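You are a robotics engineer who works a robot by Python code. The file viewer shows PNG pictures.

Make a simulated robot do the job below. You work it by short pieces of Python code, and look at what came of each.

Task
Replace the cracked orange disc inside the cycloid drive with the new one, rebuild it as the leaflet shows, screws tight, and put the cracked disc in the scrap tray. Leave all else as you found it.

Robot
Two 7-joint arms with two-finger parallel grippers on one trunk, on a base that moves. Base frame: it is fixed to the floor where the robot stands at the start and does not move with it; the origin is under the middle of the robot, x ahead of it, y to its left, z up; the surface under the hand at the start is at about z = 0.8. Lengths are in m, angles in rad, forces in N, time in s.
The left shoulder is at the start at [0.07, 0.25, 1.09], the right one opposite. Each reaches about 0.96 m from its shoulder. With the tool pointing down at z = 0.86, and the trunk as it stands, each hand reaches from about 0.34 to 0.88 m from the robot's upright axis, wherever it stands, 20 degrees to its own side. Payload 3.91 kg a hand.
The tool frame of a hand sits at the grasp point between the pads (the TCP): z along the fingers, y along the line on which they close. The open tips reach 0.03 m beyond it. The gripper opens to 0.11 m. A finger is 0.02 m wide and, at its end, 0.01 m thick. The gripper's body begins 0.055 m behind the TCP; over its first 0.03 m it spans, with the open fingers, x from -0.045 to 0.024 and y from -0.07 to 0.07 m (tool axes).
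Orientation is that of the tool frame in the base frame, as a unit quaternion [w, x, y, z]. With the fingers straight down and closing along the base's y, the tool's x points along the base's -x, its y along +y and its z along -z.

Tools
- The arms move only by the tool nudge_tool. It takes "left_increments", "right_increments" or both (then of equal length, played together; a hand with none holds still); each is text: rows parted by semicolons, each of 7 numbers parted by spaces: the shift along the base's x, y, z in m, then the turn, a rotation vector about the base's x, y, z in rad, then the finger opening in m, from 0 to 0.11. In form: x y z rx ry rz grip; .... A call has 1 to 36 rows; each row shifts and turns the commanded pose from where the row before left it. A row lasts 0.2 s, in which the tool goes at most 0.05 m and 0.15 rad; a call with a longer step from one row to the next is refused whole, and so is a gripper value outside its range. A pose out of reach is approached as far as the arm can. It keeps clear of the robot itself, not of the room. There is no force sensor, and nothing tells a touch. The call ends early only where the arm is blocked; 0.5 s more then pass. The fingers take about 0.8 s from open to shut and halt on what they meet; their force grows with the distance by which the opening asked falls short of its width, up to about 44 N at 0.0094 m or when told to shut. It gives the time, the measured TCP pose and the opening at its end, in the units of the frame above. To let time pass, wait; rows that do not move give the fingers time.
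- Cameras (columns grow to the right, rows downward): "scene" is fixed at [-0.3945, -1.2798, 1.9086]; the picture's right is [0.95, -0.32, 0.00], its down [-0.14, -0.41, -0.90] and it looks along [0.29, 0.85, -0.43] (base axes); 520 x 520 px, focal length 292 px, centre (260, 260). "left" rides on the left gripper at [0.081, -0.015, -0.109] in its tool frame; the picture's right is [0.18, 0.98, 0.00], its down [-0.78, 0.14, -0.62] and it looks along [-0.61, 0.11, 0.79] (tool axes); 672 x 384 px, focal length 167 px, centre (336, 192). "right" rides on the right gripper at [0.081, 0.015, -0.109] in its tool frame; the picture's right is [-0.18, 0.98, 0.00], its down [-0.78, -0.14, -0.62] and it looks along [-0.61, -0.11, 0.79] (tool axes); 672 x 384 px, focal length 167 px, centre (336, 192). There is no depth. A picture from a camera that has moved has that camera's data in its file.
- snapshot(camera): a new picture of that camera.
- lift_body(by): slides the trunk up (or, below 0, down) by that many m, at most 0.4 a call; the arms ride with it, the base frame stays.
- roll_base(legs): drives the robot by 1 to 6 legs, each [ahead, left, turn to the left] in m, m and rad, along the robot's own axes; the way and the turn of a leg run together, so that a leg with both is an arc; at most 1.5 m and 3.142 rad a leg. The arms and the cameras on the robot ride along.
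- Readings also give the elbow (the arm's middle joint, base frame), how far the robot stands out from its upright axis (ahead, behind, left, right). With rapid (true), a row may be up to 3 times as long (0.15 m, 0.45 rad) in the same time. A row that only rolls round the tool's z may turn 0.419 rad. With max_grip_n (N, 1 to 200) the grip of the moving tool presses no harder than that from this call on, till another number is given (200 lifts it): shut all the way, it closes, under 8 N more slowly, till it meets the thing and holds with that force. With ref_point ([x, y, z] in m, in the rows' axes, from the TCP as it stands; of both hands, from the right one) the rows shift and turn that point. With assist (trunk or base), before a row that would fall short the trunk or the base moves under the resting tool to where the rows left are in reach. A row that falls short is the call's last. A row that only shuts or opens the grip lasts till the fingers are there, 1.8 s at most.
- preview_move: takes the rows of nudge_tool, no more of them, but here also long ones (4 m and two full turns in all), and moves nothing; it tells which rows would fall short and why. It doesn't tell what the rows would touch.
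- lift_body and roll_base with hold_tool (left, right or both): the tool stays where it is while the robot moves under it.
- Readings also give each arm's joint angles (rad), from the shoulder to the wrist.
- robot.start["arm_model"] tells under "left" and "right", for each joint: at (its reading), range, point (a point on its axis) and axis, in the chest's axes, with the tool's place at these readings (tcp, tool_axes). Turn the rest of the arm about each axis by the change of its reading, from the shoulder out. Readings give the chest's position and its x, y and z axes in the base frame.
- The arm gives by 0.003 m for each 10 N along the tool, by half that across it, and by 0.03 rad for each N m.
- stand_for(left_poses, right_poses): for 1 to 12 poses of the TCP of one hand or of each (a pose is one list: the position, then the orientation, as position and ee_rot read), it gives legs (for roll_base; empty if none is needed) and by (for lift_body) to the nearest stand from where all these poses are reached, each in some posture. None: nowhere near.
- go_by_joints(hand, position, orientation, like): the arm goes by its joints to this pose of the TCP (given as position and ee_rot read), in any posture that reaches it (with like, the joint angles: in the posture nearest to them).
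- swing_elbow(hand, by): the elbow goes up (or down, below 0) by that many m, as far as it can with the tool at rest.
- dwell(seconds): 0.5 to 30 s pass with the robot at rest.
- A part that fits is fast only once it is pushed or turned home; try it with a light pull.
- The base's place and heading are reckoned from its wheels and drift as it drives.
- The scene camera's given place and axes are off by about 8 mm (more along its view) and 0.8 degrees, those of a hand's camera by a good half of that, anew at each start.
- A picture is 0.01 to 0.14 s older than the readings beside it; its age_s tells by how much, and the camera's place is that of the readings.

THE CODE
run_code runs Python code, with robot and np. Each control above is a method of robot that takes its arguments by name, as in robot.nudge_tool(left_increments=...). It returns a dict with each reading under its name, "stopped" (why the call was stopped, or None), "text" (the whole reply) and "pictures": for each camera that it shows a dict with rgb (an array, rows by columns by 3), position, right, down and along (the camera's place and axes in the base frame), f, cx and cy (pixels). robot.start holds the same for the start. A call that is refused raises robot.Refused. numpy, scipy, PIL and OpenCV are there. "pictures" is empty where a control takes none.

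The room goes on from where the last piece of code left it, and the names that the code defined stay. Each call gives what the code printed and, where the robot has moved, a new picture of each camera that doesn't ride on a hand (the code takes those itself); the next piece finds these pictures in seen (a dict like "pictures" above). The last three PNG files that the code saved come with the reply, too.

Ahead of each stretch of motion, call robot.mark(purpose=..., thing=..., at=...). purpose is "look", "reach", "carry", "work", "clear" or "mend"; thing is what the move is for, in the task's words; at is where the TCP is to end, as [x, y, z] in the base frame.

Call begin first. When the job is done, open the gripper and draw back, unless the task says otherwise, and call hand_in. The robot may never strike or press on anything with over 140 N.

Request:
begin()

```text
The code runs in /workdir/runs/start0.
t: 0.0
left_position: [0.6559, 0.2764, 1.0612]
left_ee_rot: [-0.001, 0.001, 1.0, 0.0]
left_opening: 0.1098
left_joint angles: [1.562, 0.684, -1.117, 1.449, 1.503, -2.012, 0.747]
left_elbow: [0.3923, 0.4865, 1.0956]
right_position: [0.4644, -0.1884, 1.0261]
right_ee_rot: [-0.001, 0.0, 1.0, 0.0]
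right_opening: 0.11
right_joint angles: [1.429, 0.754, -1.021, 2.114, -1.422, 2.011, -1.777]
right_elbow: [0.372, -0.5117, 1.0586]
trunk travel left (down, up): [-0.525, 0.415]
robot x, y, heading: [0.0003, 0.0016, -0.001]
stands out: [0.713, 0.29, 0.574, 0.593]
chest position: [0.0039, 0.0003, 1.0893]
chest axes: [[1.0, 0.0, -0.0041], [0.0, 1.0, -0.0001], [0.0041, 0.0001, 1.0]]
at 0 s; pictures: scene
```

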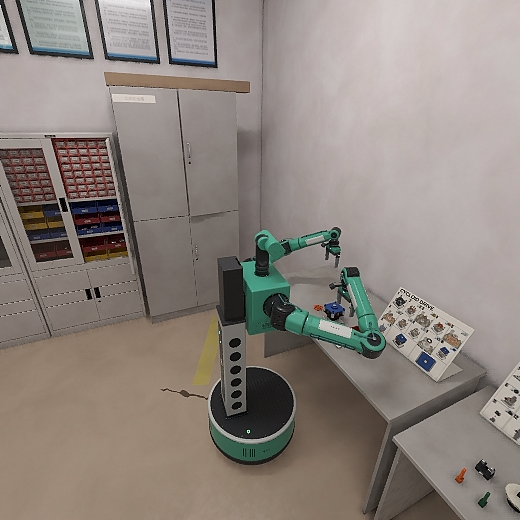

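```python
from PIL import Image
import json
def save(p,name,scale=2,crop=None):
    im=Image.fromarray(p['rgb'])
    if crop: im=im.crop(crop)
    im=im.resize((int(im.width*scale),int(im.height*scale)),Image.LANCZOS)
    im.save(name)
print(robot.start.keys())
print(robot.start['arm_model'])
P={}
for c in ['left','right','scene']:
    r=robot.snapshot(camera=c)
    P[c]=r['pictures'][c]
    print({k:v for k,v in P[c].items() if k!='rgb'})
save(P['left'],'l.png');save(P['right'],'r.png');save(P['scene'],'s.png',5,(280,220,520,420))
```

```text
dict_keys(['stopped', 'text', 't', 'left_position', 'left_ee_rot', 'left_opening', 'left_joint angles', 'left_elbow', 'right_position', 'right_ee_rot', 'right_opening', 'right_joint angles', 'right_elbow', 'trunk travel left (down, up)', 'robot x, y, heading', 'stands out', 'chest position', 'chest axes', 'pictures', 'arm_model'])
{'left': {'at': [1.56224, 0.68347, -1.11701, 1.44827, 1.50238, -2.01254, 0.74735], 'range': [[-1.15192, 2.96706], [-0.40143, 2.56563], [-2.56563, 2.56563], [0.03491, 2.51327], [-2.86234, 2.86234], [-2.00713, 2.00713], [-3.00197, 3.00197]], 'point': [[0.0655, 0.1743, 0.0006], [0.0655, 0.2499, 0.0006], [0.1585, 0.3257, 0.0002], [0.387, 0.4885, 0.008], [0.4792, 0.43, 0.058], [0.6452, 0.2754, 0.1667], [0.6456, 0.2754, 0.1117]], 'axis': [[0.0, -1.0, -0.0001], [0.0044, -0.0001, 1.0], [-0.7754, -0.6315, 0.0034], [0.2728, -0.3398, -0.9001], [-0.66, 0.6146, -0.4321], [-0.6797, -0.7335, -0.0051], [-0.0072, -0.0003, 1.0]], 'slides': [False, False, False, False, False, False, False], 'tcp': [0.6466, 0.2754, -0.0233], 'tool_axes': [[-1.0, 0.0001, -0.0072], [0.0001, 1.0, 0.0003], [0.0072, 0.0003, -1.0]]}, 'right': {'at': [1.42942, 0.75311, -1.02032, 2.11394, -1.42209, 2.01062, -1.77675], 'range': [[-1.15192, 2.96706],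 [-0.40143, 2.56563], [-2.56563, 2.56563], [0.03491, 2.51327], [-2.86234, 2.86234], [-2.00713, 2.00713], [-3.00197, 3.00197]], 'point': [[0.0655, -0.1745, 0.0006], [0.0655, -0.2501, 0.0006], [0.1522, -0.3322, -0.0114], [0.3675, -0.5113, -0.0306], [0.4082, -0.4117, 0.0228], [0.454, -0.1888, 0.1302], [0.4544, -0.1888, 0.0752]], 'axis': [[0.0, -1.0, -0.0001], [-0.1368, 0.0001, -0.9906], [0.7227, -0.684, -0.0999], [-0.2378, -0.3817, 0.8932], [0.1821, 0.8857, 0.427], [-0.9788, 0.2047, -0.0072], [0.0073, -0.0001, -1.0]], 'slides': [False, False, False, False, False, False, False], 'tcp': [0.4554, -0.1889, -0.0598], 'tool_axes': [[-1.0, 0.0002, -0.0073], [0.0002, 1.0, -0.0001], [0.0073, -0.0001, -1.0]]}}
{'position': array([0.5744, 0.2605, 1.1689]), 'right': array([-1.772e-01,  9.842e-01,  6.000e-04]), 'down': array([0.7773, 0.1396, 0.6135]), 'along': array([ 0.6037,  0.1092, -0.7898]), 'f': 167.1, 'cx': 336.0, 'cy': 192.0, 'age_s': 0.018}
{'position': array([ 0.3833, -0.1728,  1.1352]), 'right': array([ 1.795e-01,  9.838e-01, -8.000e-04]), 'down': array([ 0.7767, -0.1412,  0.6139]), 'along': array([ 0.6039, -0.1109, -0.7894]), 'f': 167.1, 'cx': 336.0, 'cy': 192.0, 'age_s': 0.025}
{'position': array([-0.3945, -1.2798,  1.9086]), 'right': array([ 0.9466, -0.3224,  0.    ]), 'down': array([-0.14  , -0.4111, -0.9008]), 'along': array([ 0.2904,  0.8527, -0.4342]), 'f': 291.7, 'cx': 260.0, 'cy': 260.0, 'age_s': 0.018}
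at 0 s; pictures: l.png, r.png, s.png
```

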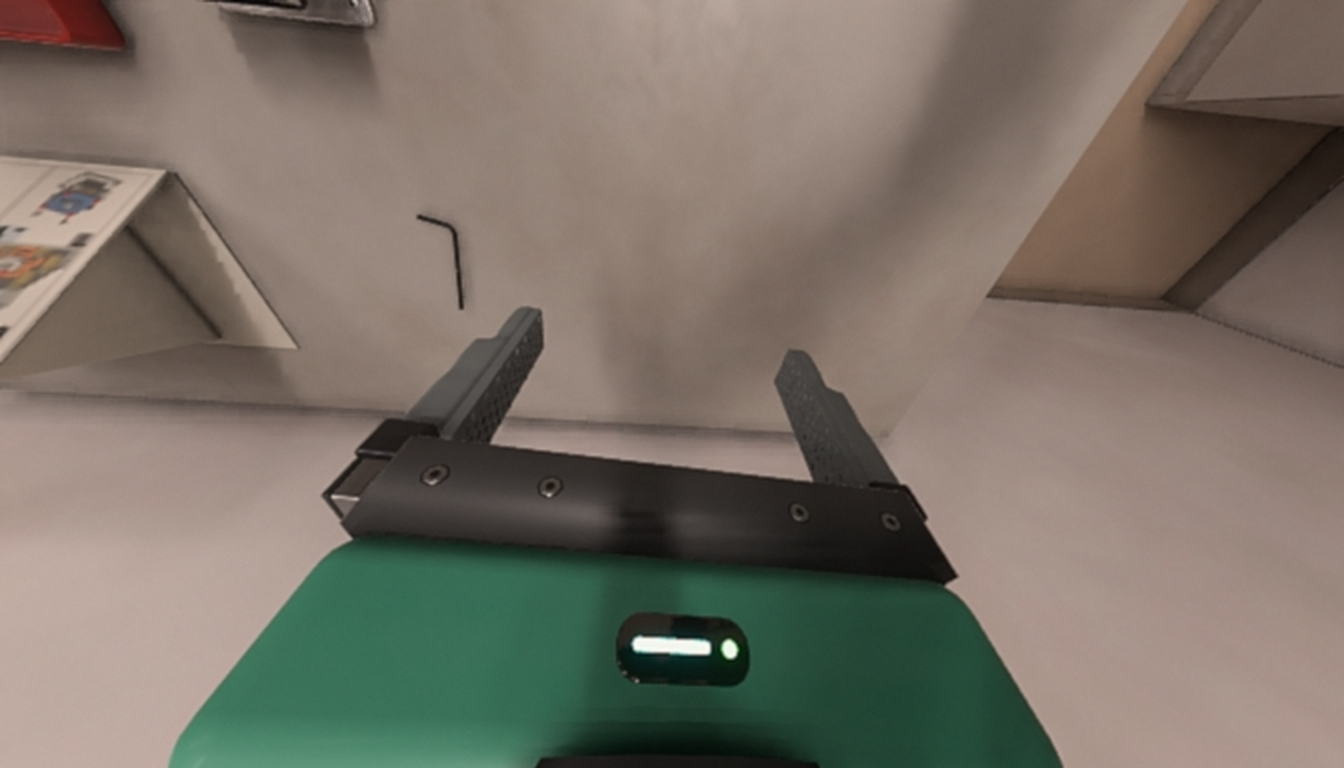

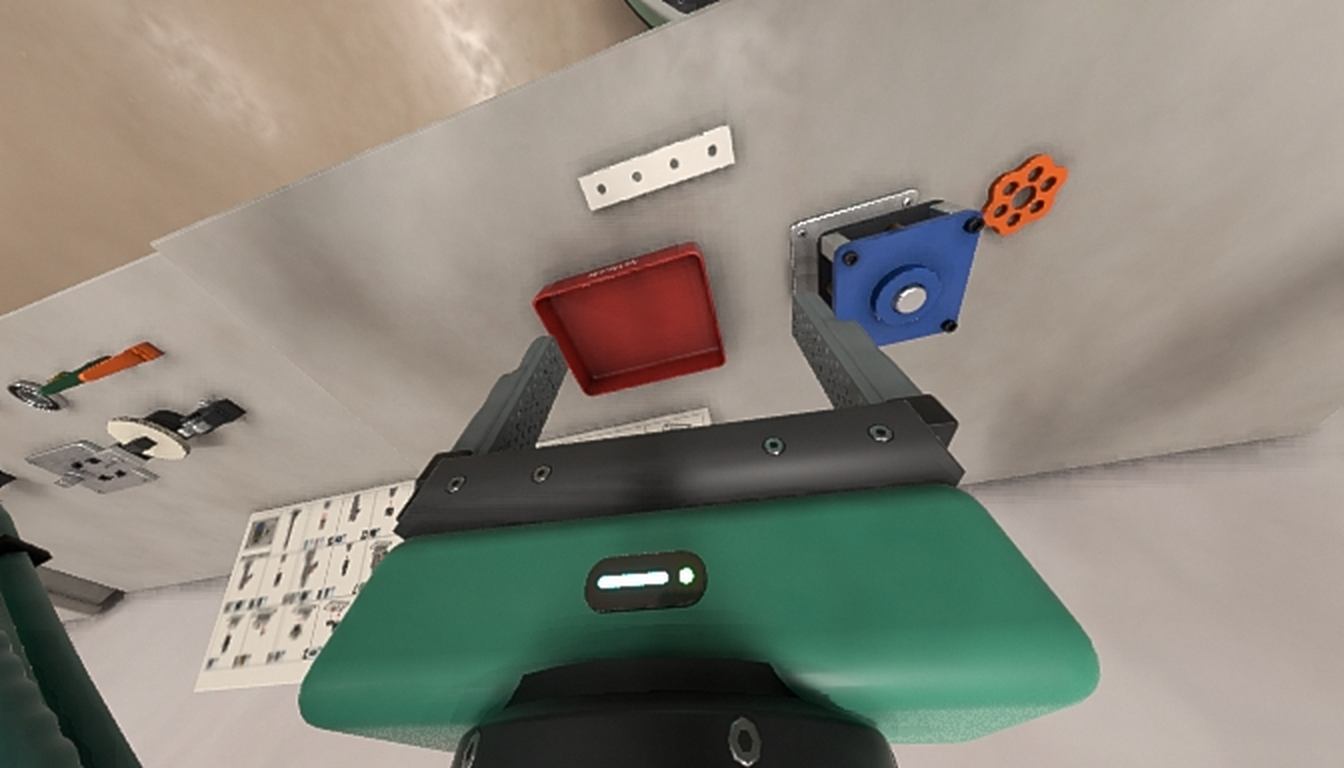

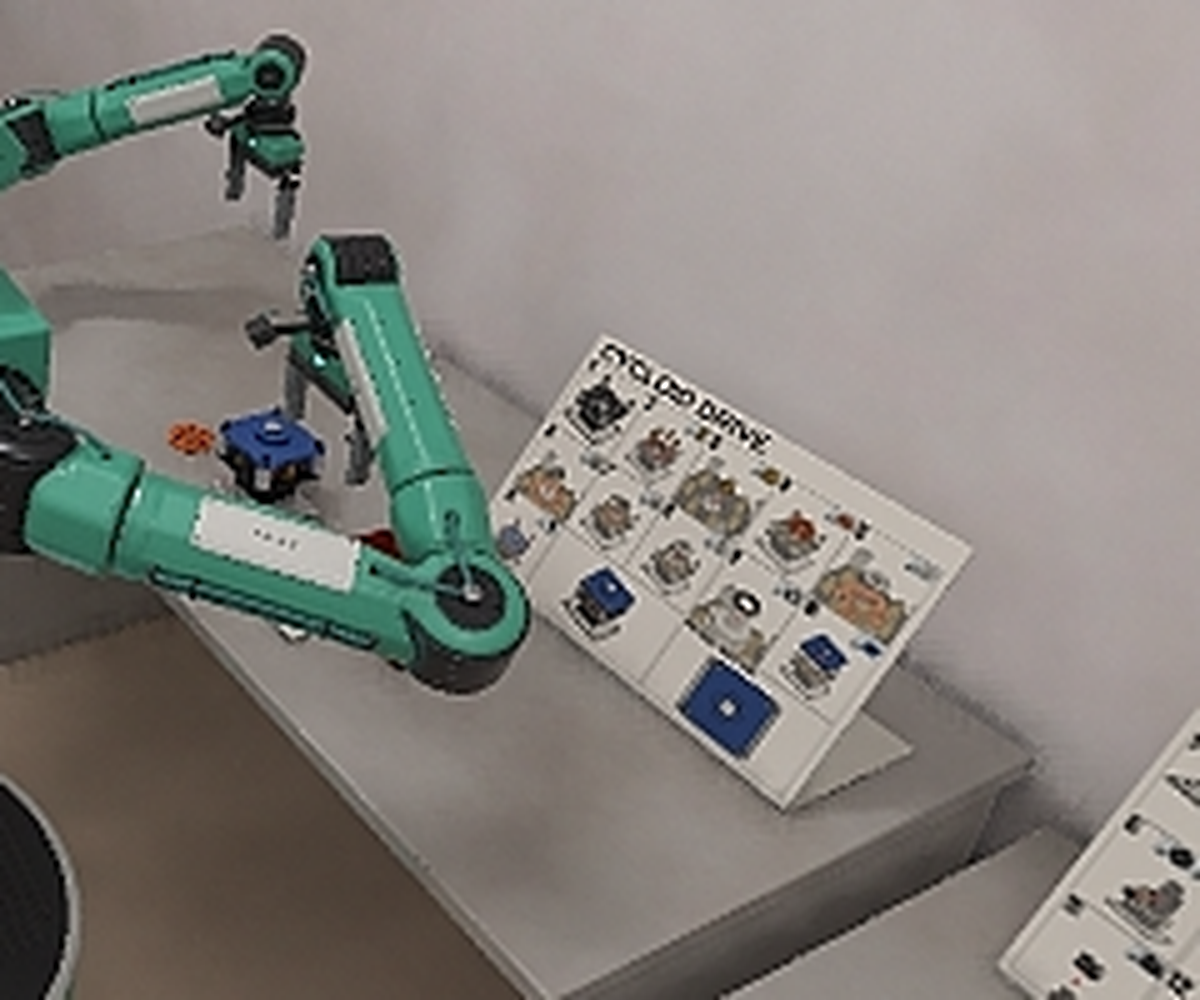

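```python
from scipy.spatial.transform import Rotation as Rot
np.set_printoptions(precision=4,suppress=True,linewidth=150)
def ray(p,u,v):
    d=np.array(p['along'])+np.array(p['right'])*(u-p['cx'])/p['f']+np.array(p['down'])*(v-p['cy'])/p['f']
    return d/np.linalg.norm(d)
def hit(p,u,v,z):
    d=ray(p,u,v);o=np.array(p['position']);return o+d*(z-o[2])/d[2]
def proj(p,X):
    d=np.array(X)-p['position'];z=d@p['along']
    return np.stack([p['cx']+p['f']*(d@p['right'])/z,p['cy']+p['f']*(d@p['down'])/z],-1)
def tri(obs):
    A=np.zeros((3,3));b=np.zeros(3)
    for p,u,v in obs:
        d=ray(p,u,v);M=np.eye(3)-np.outer(d,d);A+=M;b+=M@p['position']
    X=np.linalg.solve(A,b)
    return X,[np.round(proj(p,X)-[u,v],2) for p,u,v in obs]
R=P['right'];L=P['left'];S=P['scene']
for n,u,v in [('disc',1025,195),('rack1',601,188),('rack4',712,150),('tray',640,320),('base1',792,227),('base2',915,190),('table edge',155,243),('edge',650,32),('leaf',708,408)]:
    print(n,hit(R,u/2,v/2,0.8))
for n,u,v in [('key',418,217),('key',455,229),('key',462,308),('leafcorner',297,347),('leaf',220,337),('tray',125,47),('base',373,24),('tableL',990,295),('wall',890,435),('wall',20,392)]:
    print(n,hit(L,u/2,v/2,0.8))
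for n,u,v in [('disc',190,438),('leafBR',785,808),('leafback',912,748),('tabcorner',1033,765),('tab',548,998)]:
    print(n,hit(S,280+u/5,220+v/5,0.8))
print(tri([(S,280+272/5,220+428/5),(R,910/2,298/2)]))
print(tri([(S,280+190/5,220+438/5),(R,1025/2,195/2)]))
print(tri([(S,280+603/5,220+335/5),(L,168/2,170/2)]))
save(R,'r.png',7,(380,60,550,190))
save(L,'l.png',6,(0,0,250,200))
save(S,'s.png',10,(370,280,480,390))
```

```text
disc [0.4877 0.1243 0.8   ]
rack1 [ 0.4155 -0.242   0.8   ]
rack4 [ 0.4057 -0.1437  0.8   ]
tray [ 0.5452 -0.2386  0.8   ]
base1 [ 0.4777 -0.0768  0.8   ]
base2 [0.4662 0.0279 0.8   ]
table edge [ 0.3828 -0.6764  0.8   ]
edge [ 0.3305 -0.1791  0.8   ]
leaf [ 0.6886 -0.1796  0.8   ]
key [0.6921 0.0222 0.8   ]
key [0.6974 0.0564 0.8   ]
key [0.788  0.0458 0.8   ]
leafcorner [ 0.8823 -0.1738  0.8   ]
leaf [ 0.8832 -0.2618  0.8   ]
tray [ 0.6032 -0.1694  0.8   ]
base [0.5553 0.0262 0.8   ]
tableL [0.6627 0.651  0.8   ]
wall [0.8961 0.6701 0.8   ]
wall [ 1.0344 -0.5985  0.8   ]
disc [0.4749 0.0965 0.8   ]
leafBR [ 0.7096 -0.6148  0.8   ]
leafback [ 0.8891 -0.5989  0.8   ]
tabcorner [ 0.9807 -0.6527  0.8   ]
tab [ 0.3641 -0.7004  0.8   ]
(array([0.5384, 0.0109, 0.8575]), [array([ 0.12, -0.02]), array([ 0.26, -0.38])])
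(array([0.501 , 0.1479, 0.7652]), [array([-0.75, -0.66]), array([-4.64,  2.19])])
(array([ 0.7528, -0.1304,  0.9606]), [array([-19.62,  10.34]), array([-51.17,  75.17])])
at 0 s; pictures: r.png, l.png, s.png
```

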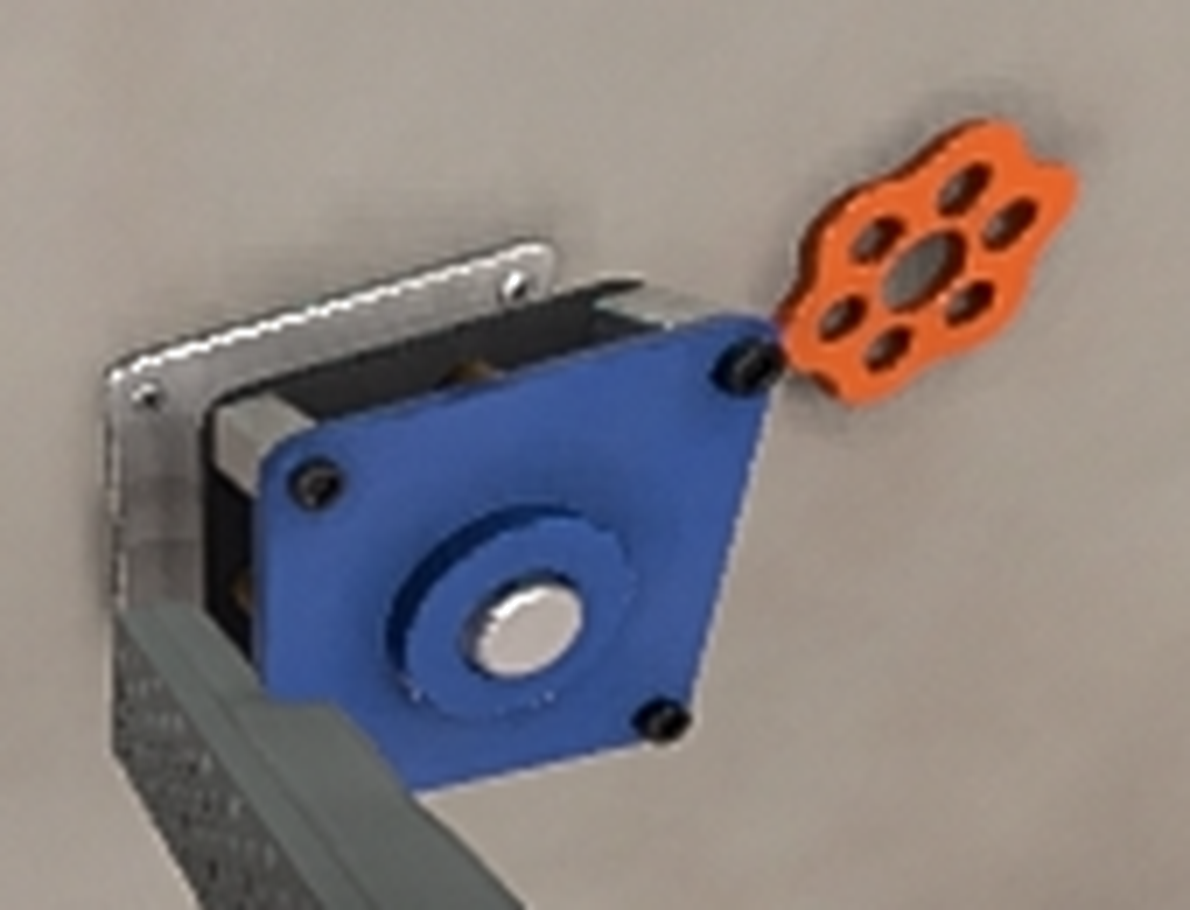

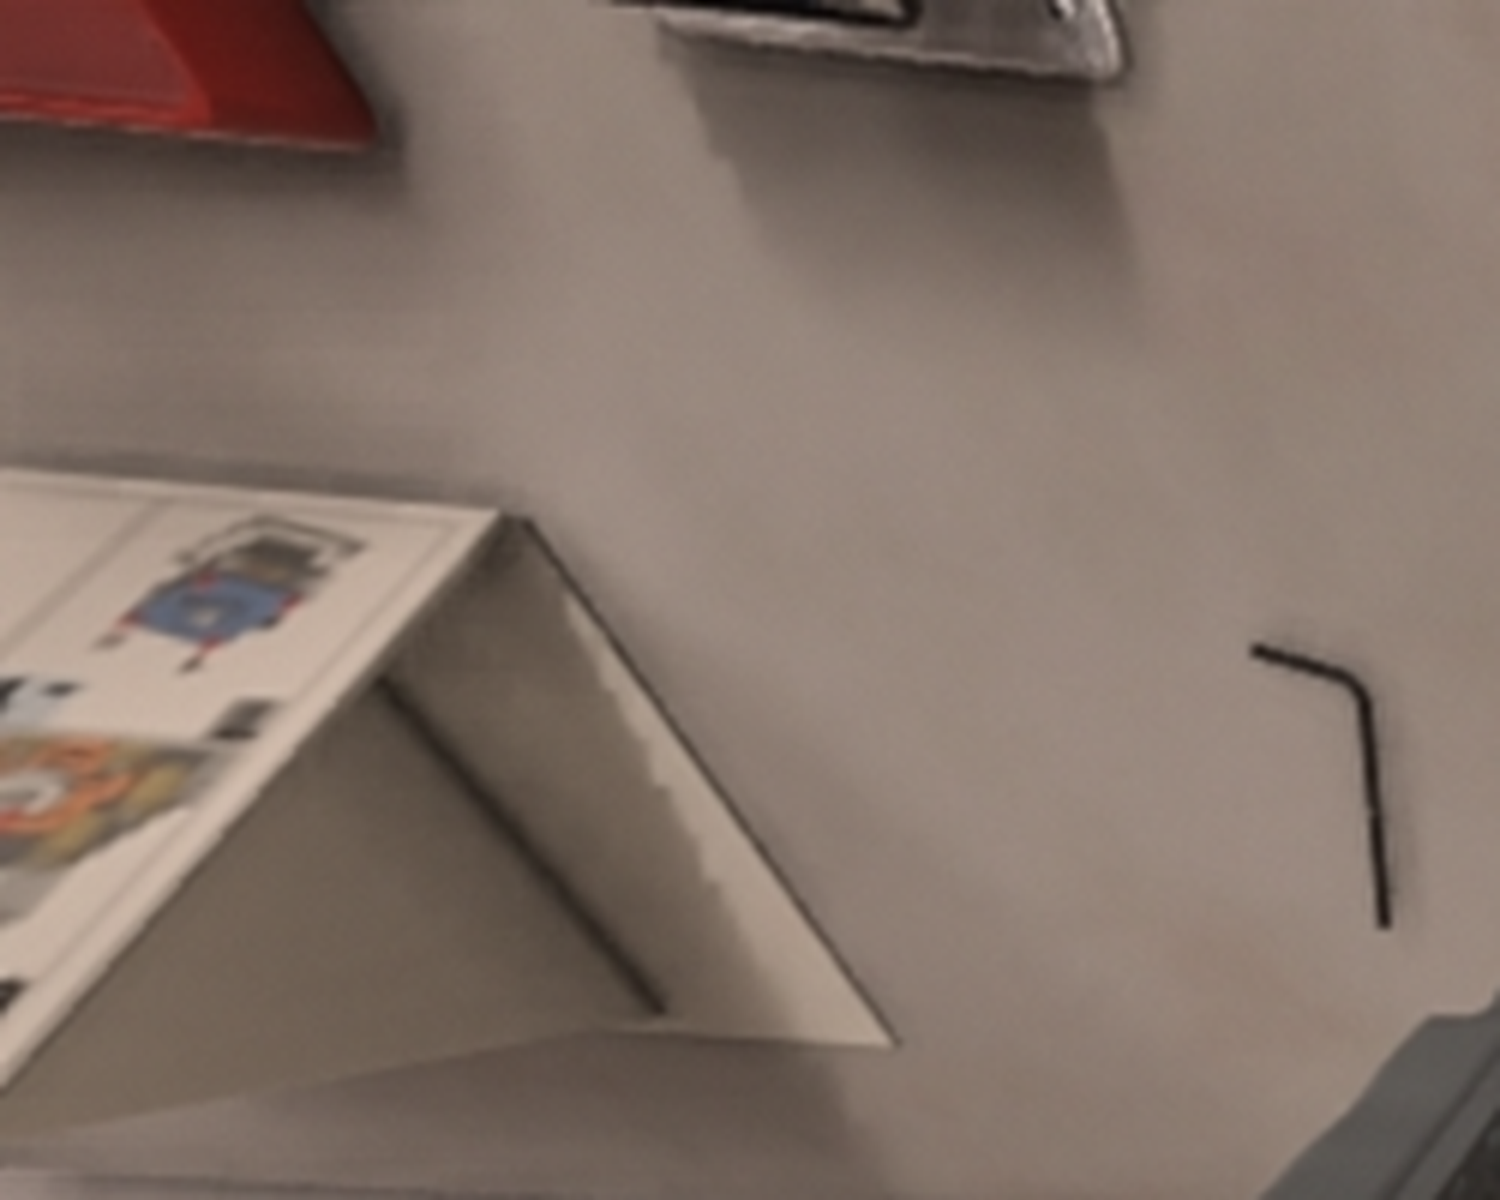

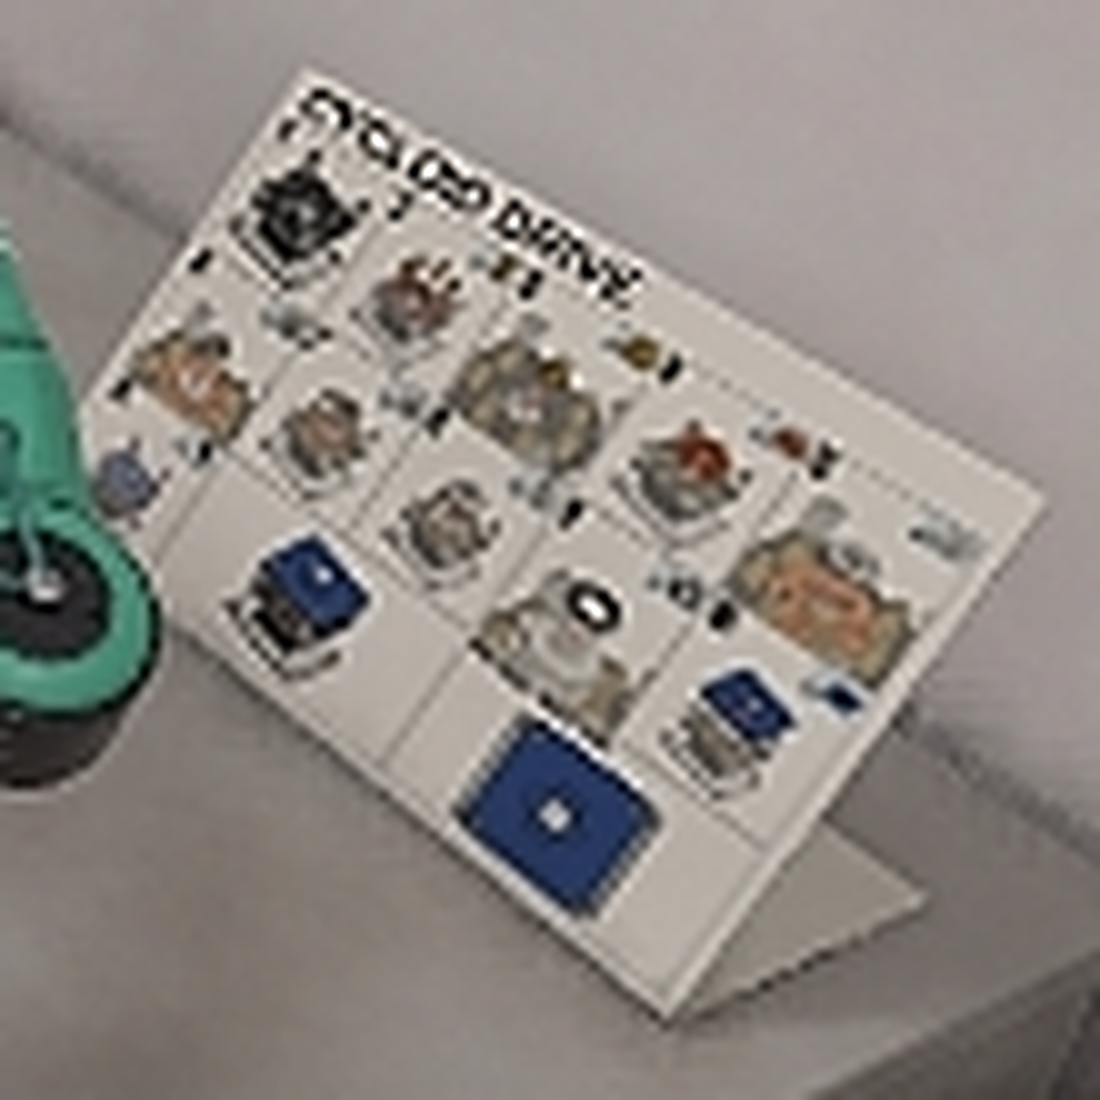

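```python
import time,datetime
def hity(p,u,v,y):
    d=ray(p,u,v);o=np.array(p['position']);return o+d*(y-o[1])/d[1]
print(hity(S,370+30.7,280+6.8,-0.18),hity(S,370+104.5,280+49.7,-0.615),hit(S,370+66.8,280+102.0,0.8))
print(hit(L,500/6,513/6,0.8),hit(L,0,468/6,0.8))
d=ray(L,0,1090/6); print(hity(L,0,1090/6,-0.18))
print([m for m in dir(robot) if not m.startswith('_')])
print(robot.start['text'])
```

```text
[ 0.8299 -0.18    1.0464] [ 0.83   -0.615   1.0741] [ 0.7068 -0.6163  0.8   ]
[ 0.6918 -0.1978  0.8   ] [ 0.7055 -0.3388  0.8   ]
[ 0.7883 -0.18    0.9745]
['Refused', 'start']
t: 0.0
left_position: [0.6559, 0.2764, 1.0612]
left_ee_rot: [-0.001, 0.001, 1.0, 0.0]
left_opening: 0.1098
left_joint angles: [1.562, 0.684, -1.117, 1.449, 1.503, -2.012, 0.747]
left_elbow: [0.3923, 0.4865, 1.0956]
right_position: [0.4644, -0.1884, 1.0261]
right_ee_rot: [-0.001, 0.0, 1.0, 0.0]
right_opening: 0.11
right_joint angles: [1.429, 0.754, -1.021, 2.114, -1.422, 2.011, -1.777]
right_elbow: [0.372, -0.5117, 1.0586]
trunk travel left (down, up): [-0.525, 0.415]
robot x, y, heading: [0.0003, 0.0016, -0.001]
stands out: [0.713, 0.29, 0.574, 0.593]
chest position: [0.0039, 0.0003, 1.0893]
chest axes: [[1.0, 0.0, -0.0041], [0.0, 1.0, -0.0001], [0.0041, 0.0001, 1.0]]
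at 0 s; pictures: none, as the robot has not moved
```

```python
def q2R(q): return Rot.from_quat([q[1],q[2],q[3],q[0]])
def R2q(R):
    q=R.as_quat();return [q[3],q[0],q[1],q[2]]
RD=Rot.from_matrix(np.diag([-1,1,-1.]))
ST={'last':robot.start}
CMD={h:dict(p=np.array(robot.start[h+'_position'],float),R=q2R(robot.start[h+'_ee_rot']),g=0.11) for h in['left','right']}
def ori(yaw=0,pitch=0,roll=0):
    # yaw about base z (deg); pitch: fingers tilt towards the hand's forward (+x at yaw 0); 
    return Rot.from_euler('z',yaw,degrees=True)*Rot.from_euler('y',-pitch,degrees=True)*Rot.from_euler('x',roll,degrees=True)*RD
def mkrows(h,wps,v=0.04,w=0.13,n=None):
    p,R,g=CMD[h]['p'].copy(),CMD[h]['R'],CMD[h]['g'];rows=[]
    for wp in wps:
        p1=np.array(wp.get('p',p),float);R1=wp.get('R',R);g1=wp.get('g',g)
        rv=(R1*R.inv()).as_rotvec()
        k=wp.get('n') or max(1,int(np.ceil(max(np.linalg.norm(p1-p)/wp.get('v',v),np.linalg.norm(rv)/wp.get('w',w))-1e-6)))
        for i in range(k):
            rows.append(list((p1-p)/k)+list(rv/k)+[g1 if not wp.get('ramp') else g+(g1-g)*(i+1)/k])
        p,R,g=p1,R1,g1
    return rows,dict(p=p,R=R,g=g)
def txt(rows): return '; '.join(' '.join('%.6f'%x for x in r) for r in rows)
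def status(r,hs=('left','right')):
    for h in hs:
        p=np.array(r[h+'_position']);R=q2R(r[h+'_ee_rot'])
        print(h,'t=%.1f'%r['t'],'p',p,'err mm',np.round((p-CMD[h]['p'])*1000,1),'rot err deg',np.round((R*CMD[h]['R'].inv()).as_rotvec(degrees=True),2),'open',r[h+'_opening'],'q',np.array(r[h+'_joint angles']))
    if r.get('stopped'): print('STOPPED',r['stopped'],r['text'])
def go(h,wps,v=0.04,w=0.13,quiet=False,**kw):
    rows,end=mkrows(h,wps,v,w)
    for i in range(0,len(rows),36):
        r=robot.nudge_tool(**{h+'_increments':txt(rows[i:i+36])},**kw)
        ST['last']=r
        if r.get('stopped'): break
    CMD[h]=end
    if not quiet or r.get('stopped'): status(r,[h])
    return r
def prev(h,wps,v=0.04,w=0.13):
    rows,end=mkrows(h,wps,v,w)
    r=robot.preview_move(**{h+'_increments':txt(rows)});print(len(rows),r['text']);return r
def snap(c):
    r=robot.snapshot(camera=c);ST['last']=r;p=r['pictures'][c]
    p['read']={k:v for k,v in r.items() if k not in('pictures','text')}
    return p
prev('right',[dict(p=[0.72,-0.40,1.085],R=ori(0,50)),dict(p=[0.785,-0.40,1.072]),dict(p=[0.72,-0.40,0.96])])
```

```text
15 every row is in reach
at 0 s; pictures: scene
```

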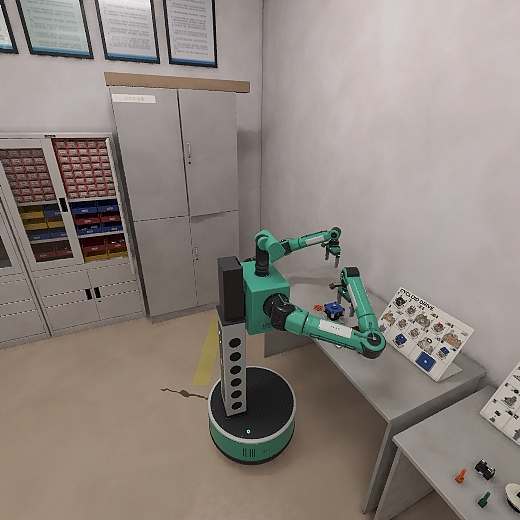

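```python
robot.mark(purpose='look',thing='leaflet',at=[0.74,-0.40,1.08])
go('right',[dict(p=[0.74,-0.40,1.08],R=ori(0,50))])
A1=snap('right')
Image.fromarray(A1['rgb'][::-1,::-1]).resize((1680,960),Image.LANCZOS).save('a.png')
```

```text
right t=2.9 p [ 0.7388 -0.4014  1.079 ] err mm [-1.2 -1.4 -1. ] rot err deg [0.1  0.05 0.05] open 0.11 q [ 1.477  1.04  -1.183  1.662 -2.094  1.154 -2.501]
at 3 s; pictures: scene, a.png
```

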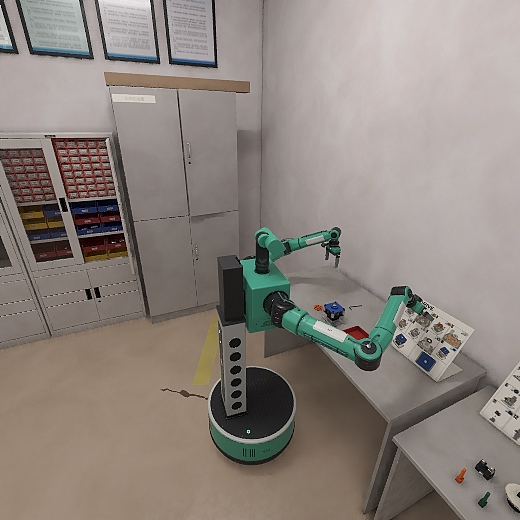

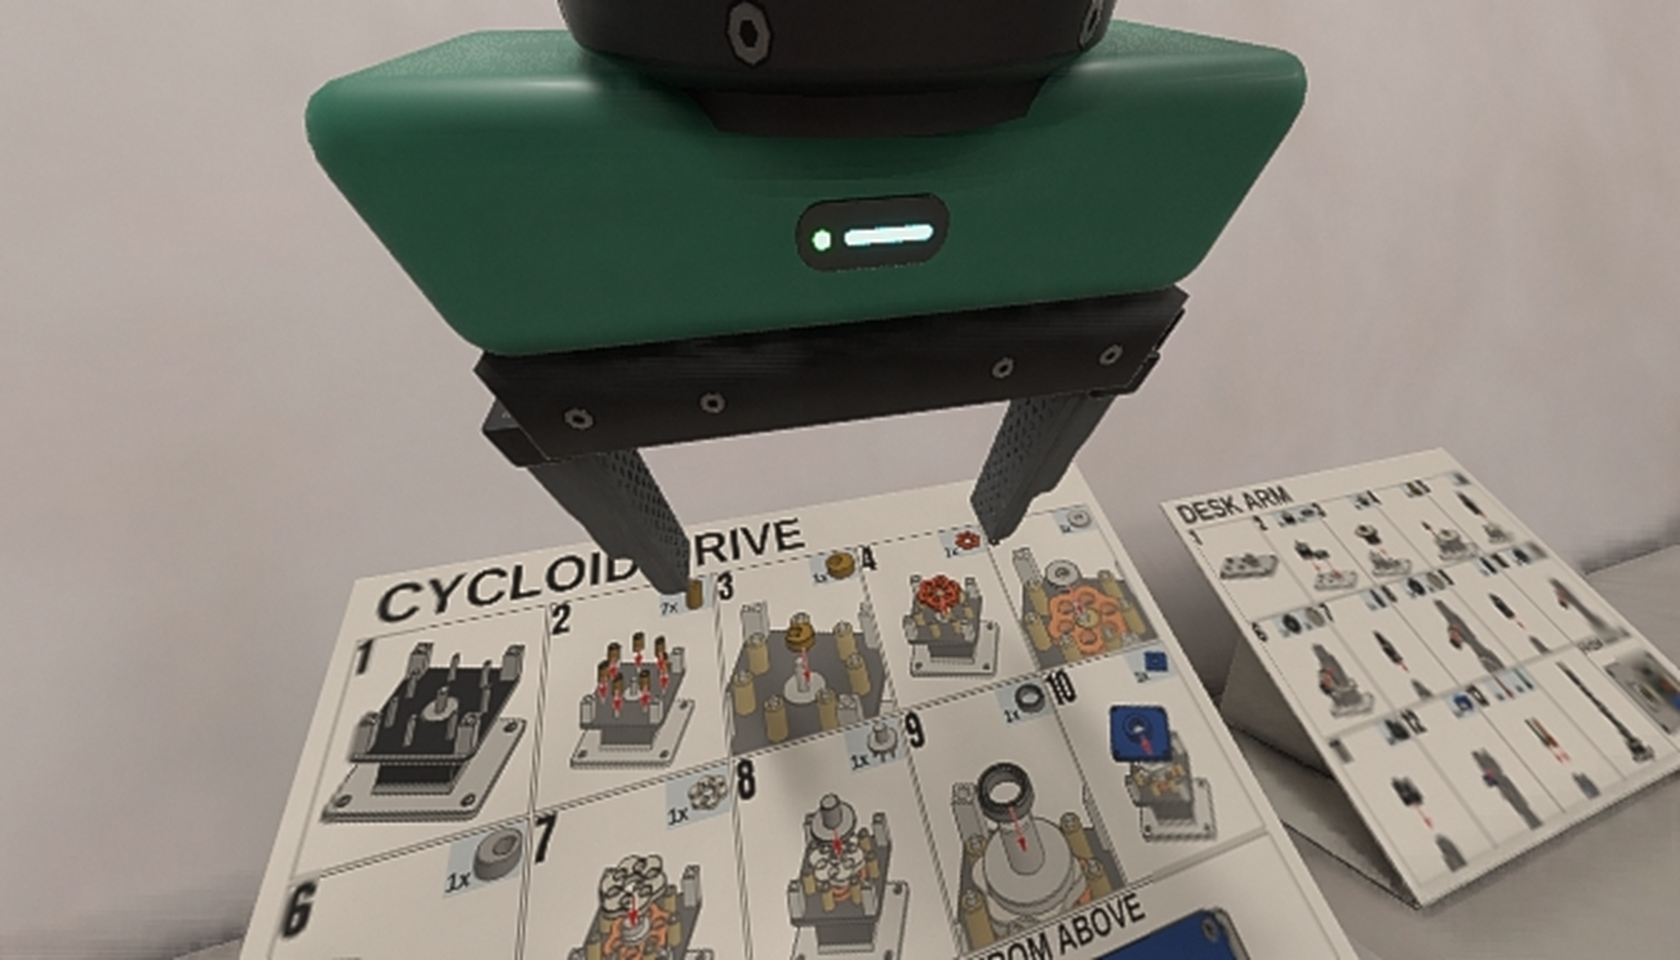

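```python
import cv2
def un(u,v,s=2.5): return 671.5-(u/s)+0.5,383.5-(v/s)+0.5
TL,e=tri([(S,370+30.7,280+6.8),(A1,*un(357,580))]);print(TL,e)
TR,e=tri([(S,370+104.5,280+49.7),(A1,*un(1078,467))]);print(TR,e)
def rect(p,O,ex,ey,W,H,s):
    # O: world point at the picture's top-left; ex right, ey down; s px per m
    xs,ys=np.meshgrid((np.arange(int(W*s))+.5)/s,(np.arange(int(H*s))+.5)/s)
    X=np.array(O)+xs[...,None]*np.array(ex)+ys[...,None]*np.array(ey)
    uv=proj(p,X).astype(np.float32)-0.5
    return cv2.remap(p['rgb'],uv[...,0],uv[...,1],cv2.INTER_CUBIC)
BL=np.array([0.691,-0.195,0.8])
ex=(TR-TL)/np.linalg.norm(TR-TL);ey=BL-TL;ey-=ex*(ey@ex);print(ex,ey,np.linalg.norm(ey));ey/=np.linalg.norm(ey)
LF=(TL,ex,ey)
Image.fromarray(rect(A1,TL,ex,ey,0.44,0.24,4000)).save('a.png')
```

```text
[ 0.7981 -0.205   1.0673] [array([-0.52, -0.11]), array([-3.88,  0.94])]
[ 0.8754 -0.5887  1.0531] [array([ 0.34, -1.96]), array([-3.6 , -4.02])]
[ 0.1975 -0.9796 -0.0365] [-0.1029 -0.0108 -0.2681] 0.28737712460406845
at 3 s; pictures: a.png
```

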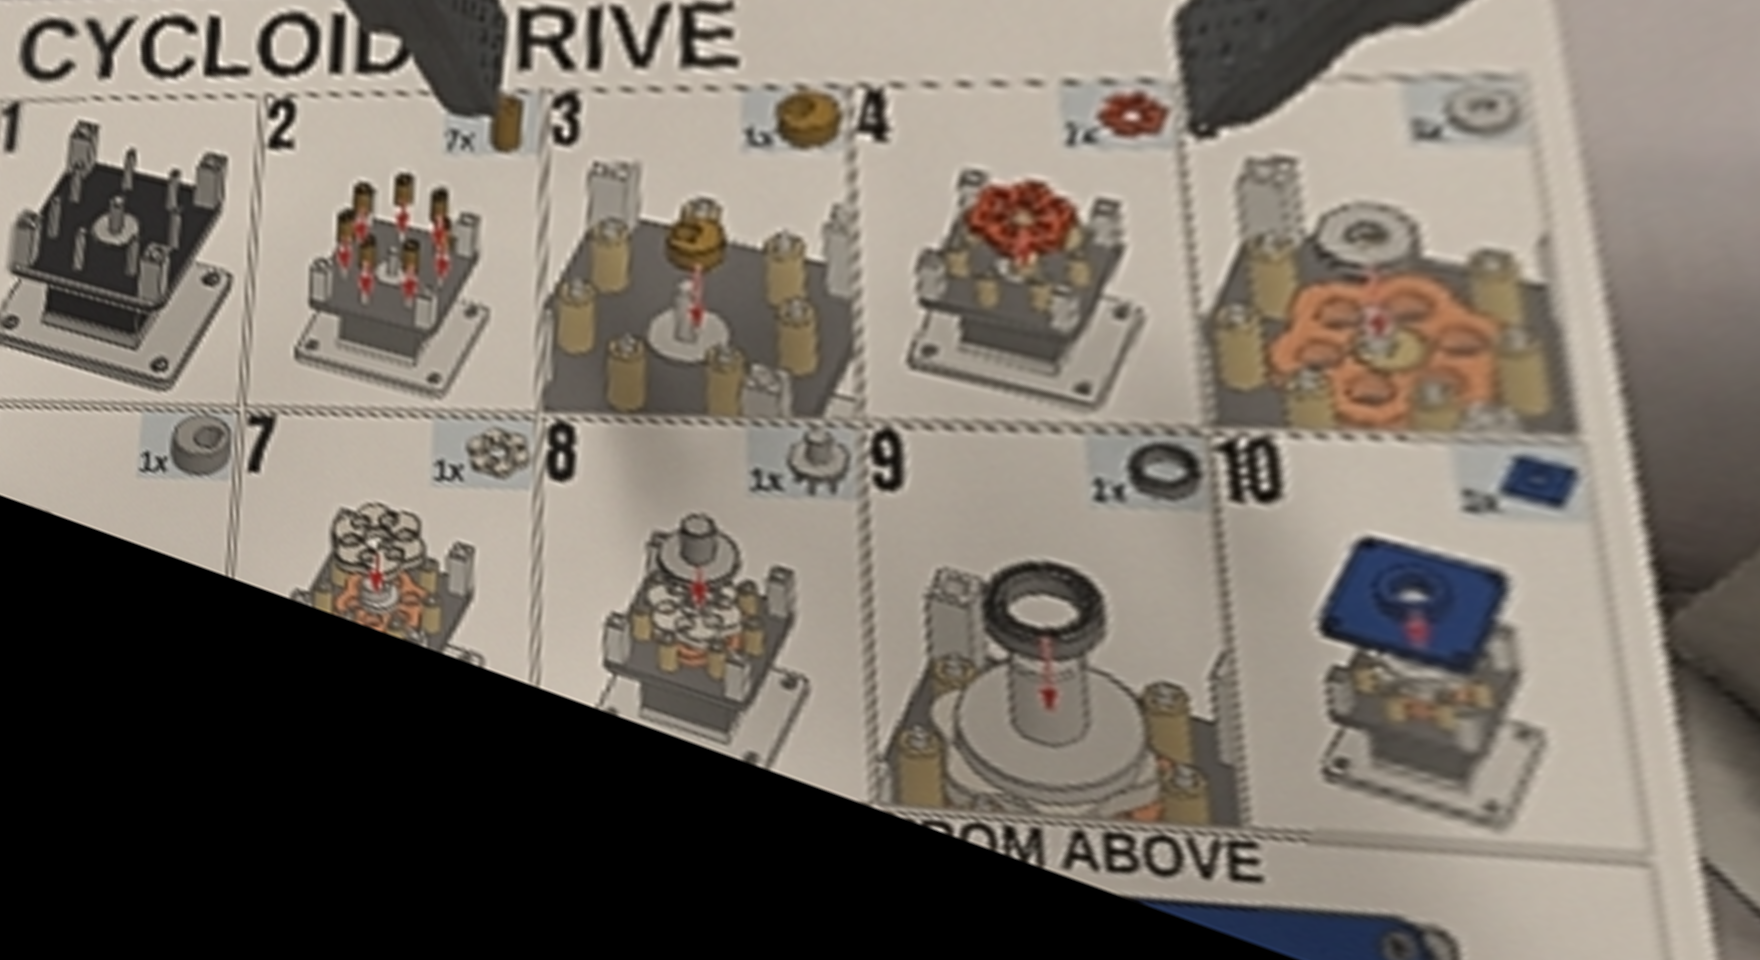

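```python
def pl(p,a,b):
    n=np.cross(ray(p,*a),ray(p,*b));return n/np.linalg.norm(n)
nl=pl(A1,un(357,580),un(240,960));nr=pl(A1,un(1078,467),un(1360,960))
ey=np.cross(nl,nr);ey/=np.linalg.norm(ey);ey*=-np.sign(ey[2]);print('ey',ey)
nt=pl(A1,un(357,580),un(1078,467));ex=np.cross(nt,[0,0,1]);ex/=np.linalg.norm(ex);ex*=-np.sign(ex[1]);print('ex',ex,ex@ey)
n=np.cross(ey,ex);n/=np.linalg.norm(n);print(n)
def hitp(p,u,v,P0,n):
    d=ray(p,u,v);o=np.array(p['position']);return o+d*((P0-o)@n)/(d@n)
BL=np.array([0.6918,-0.1978,0.8])
TL=hitp(A1,*un(357,580),BL,n);TR=hitp(A1,*un(1078,467),BL,n);print(TL,TR,(TL-BL)@ex)
LF=(TL,ex,ey,n)
print('tip clearance',(np.array([0.74,-0.4,1.08])+ori(0,50).apply([0,0,0.03])-BL)@n)
for pp,pt in [([0.735,-0.36,0.975],45),([0.73,-0.36,0.97],40)]:
    for yy in(-.06,.06):print((np.array(pp)+ori(0,pt).apply([0.01,yy,0.03])-BL)@n)
    print(np.array(pp)+ori(0,pt).apply([0.081,0.015,-0.109]))
```

```text
ey [-0.5002 -0.0497 -0.8645]
ex [ 0.0486 -0.9988 -0.    ] 0.025277463137363242
[-0.8637 -0.042   0.5022]
[ 0.8424 -0.1593  1.0622] [ 0.8626 -0.5734  1.0622] -0.03117740745585982
tip clearance 0.07795447651172699
0.033496713666664645
0.02845109160486763
[ 0.6006 -0.345   0.9948]
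0.03691502752576868
0.03186940546397166
[ 0.5979 -0.345   1.0014]
at 3 s; pictures: none, as the robot has not moved
```

```python
Rl=ori(0,38)*Rot.from_euler('z',-10,degrees=True)
print(Rl.apply([-0.18,0.98,0]))
pp=np.array([0.725,-0.345,0.975])
print([(pp+Rl.apply([0.01,yy,0.03])-BL)@n for yy in(-.065,.065)])
robot.mark(purpose='look',thing='leaflet',at=list(pp))
go('right',[dict(p=pp,R=Rl)],v=0.03)
A2=snap('right')
Image.fromarray(A2['rgb'][::-1,::-1]).resize((1680,960),Image.LANCZOS).save('a.png')
Image.fromarray(rect(A2,TL+ey*0.09,ex,ey,0.44,0.23,4000)).save('b.png')
```

```text
[0.0056 0.9964 0.0044]
[np.float64(0.039804744891987695), np.float64(0.042806555974938605)]
right t=4.8 p [ 0.7233 -0.347   0.9754] err mm [-1.7 -2.   0.4] rot err deg [ 0.07 -0.18 -0.03] open 0.11 q [ 1.393  0.965 -1.257  1.695 -2.091  1.239 -2.574]
at 5 s; pictures: scene, a.png, b.png
```

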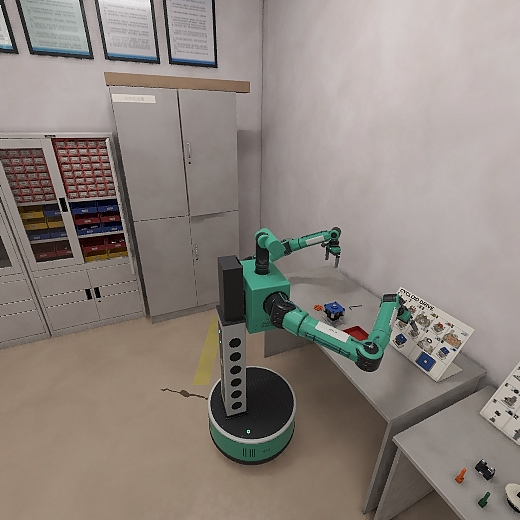

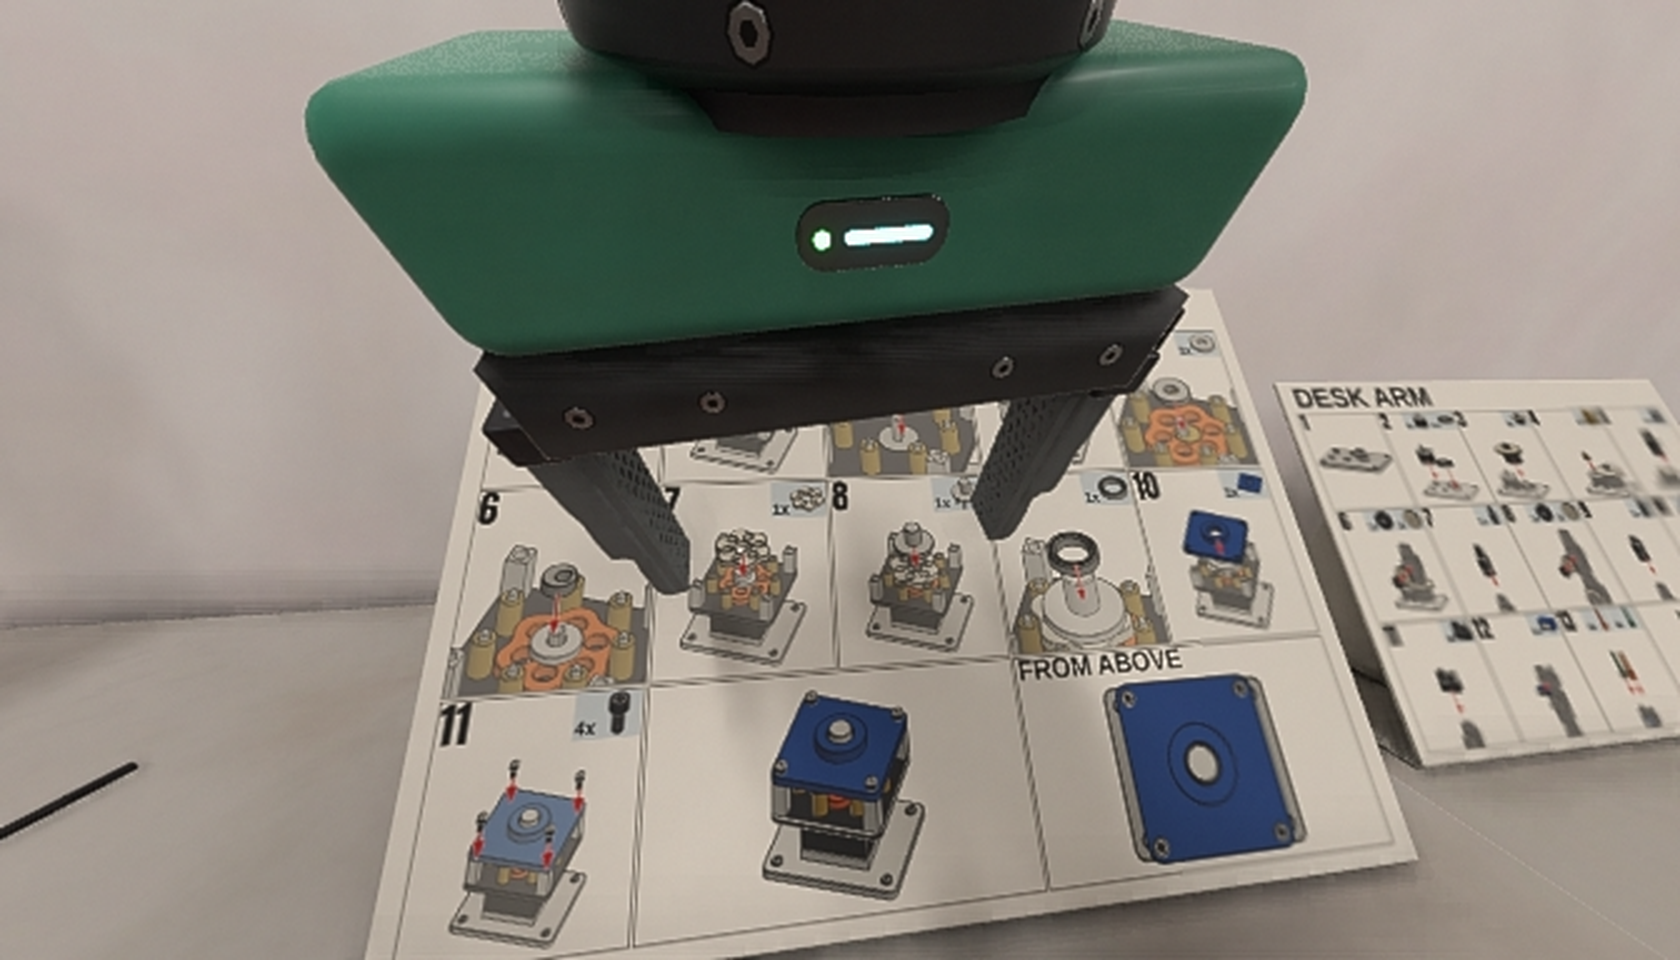

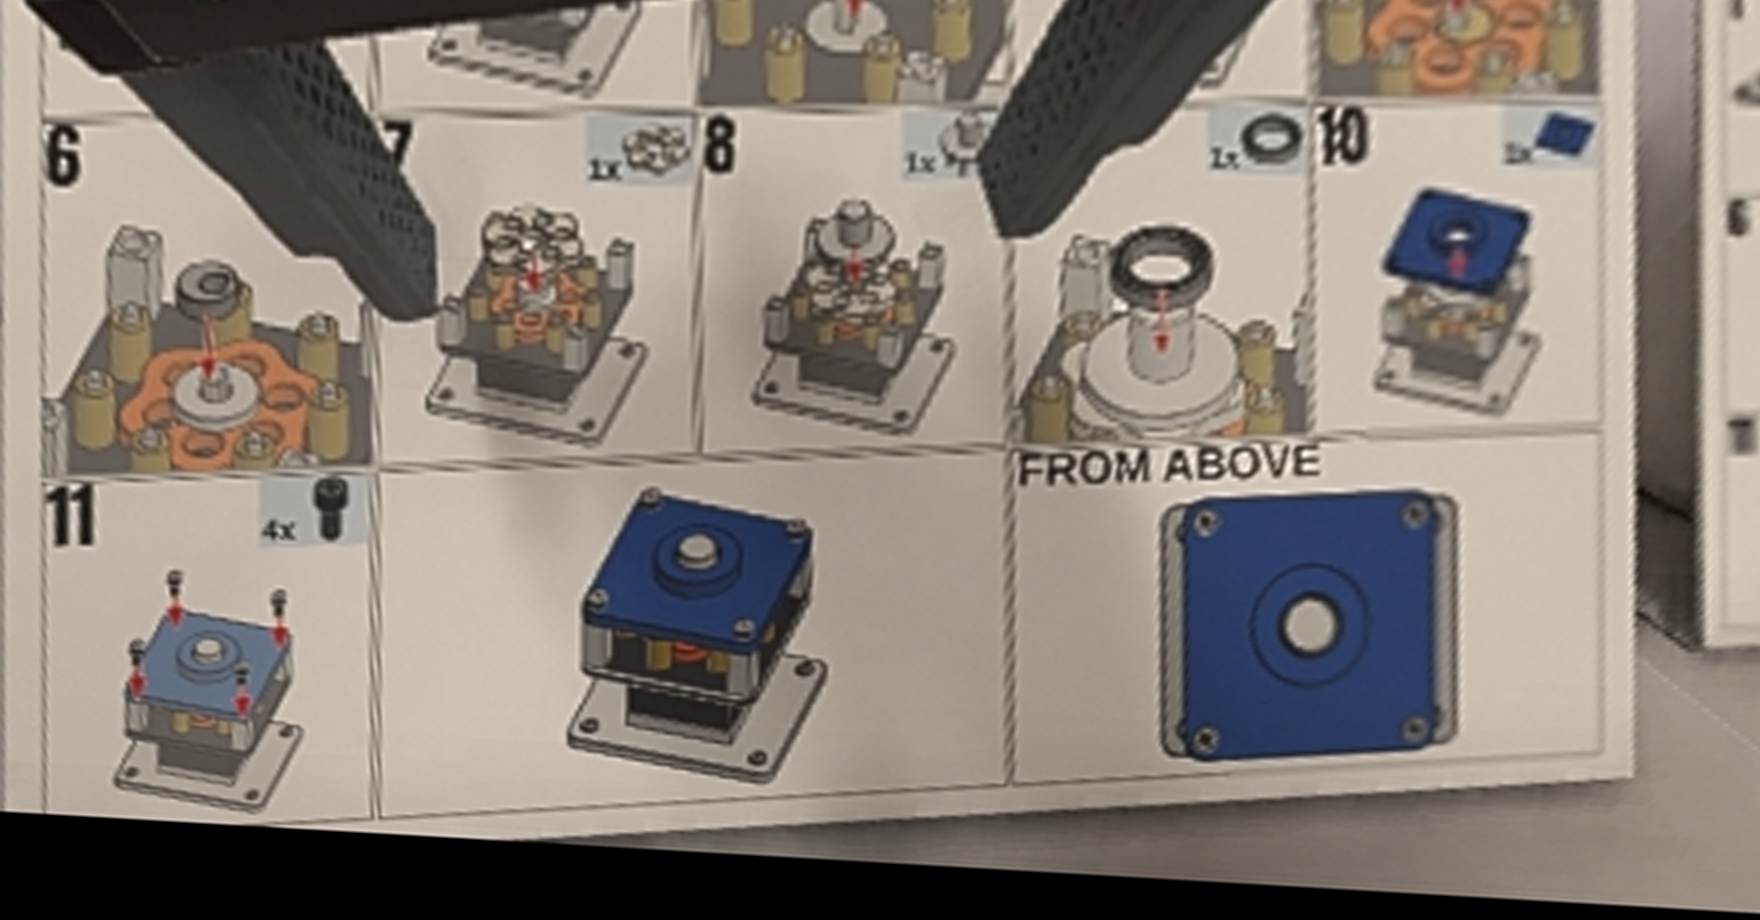

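```python
robot.mark(purpose='reach',thing='hex key',at=[0.77,0.048,0.83])
go('right',[dict(p=[0.66,-0.26,1.0],R=ori(0,24)),dict(p=[0.585,-0.06,0.985],R=ori(-7,0))])
B1=snap('right')
save(B1,'a.png',2.5)
save(B1,'b.png',7,(280,10,480,160))
```

```text
right t=7.8 p [ 0.5834 -0.0599  0.9843] err mm [-1.6  0.1 -0.7] rot err deg [-0.11  0.01  0.  ] open 0.11 q [ 1.566  0.422 -1.36   1.663 -1.562  1.778 -1.778]
at 8 s; pictures: scene, a.png, b.png
```

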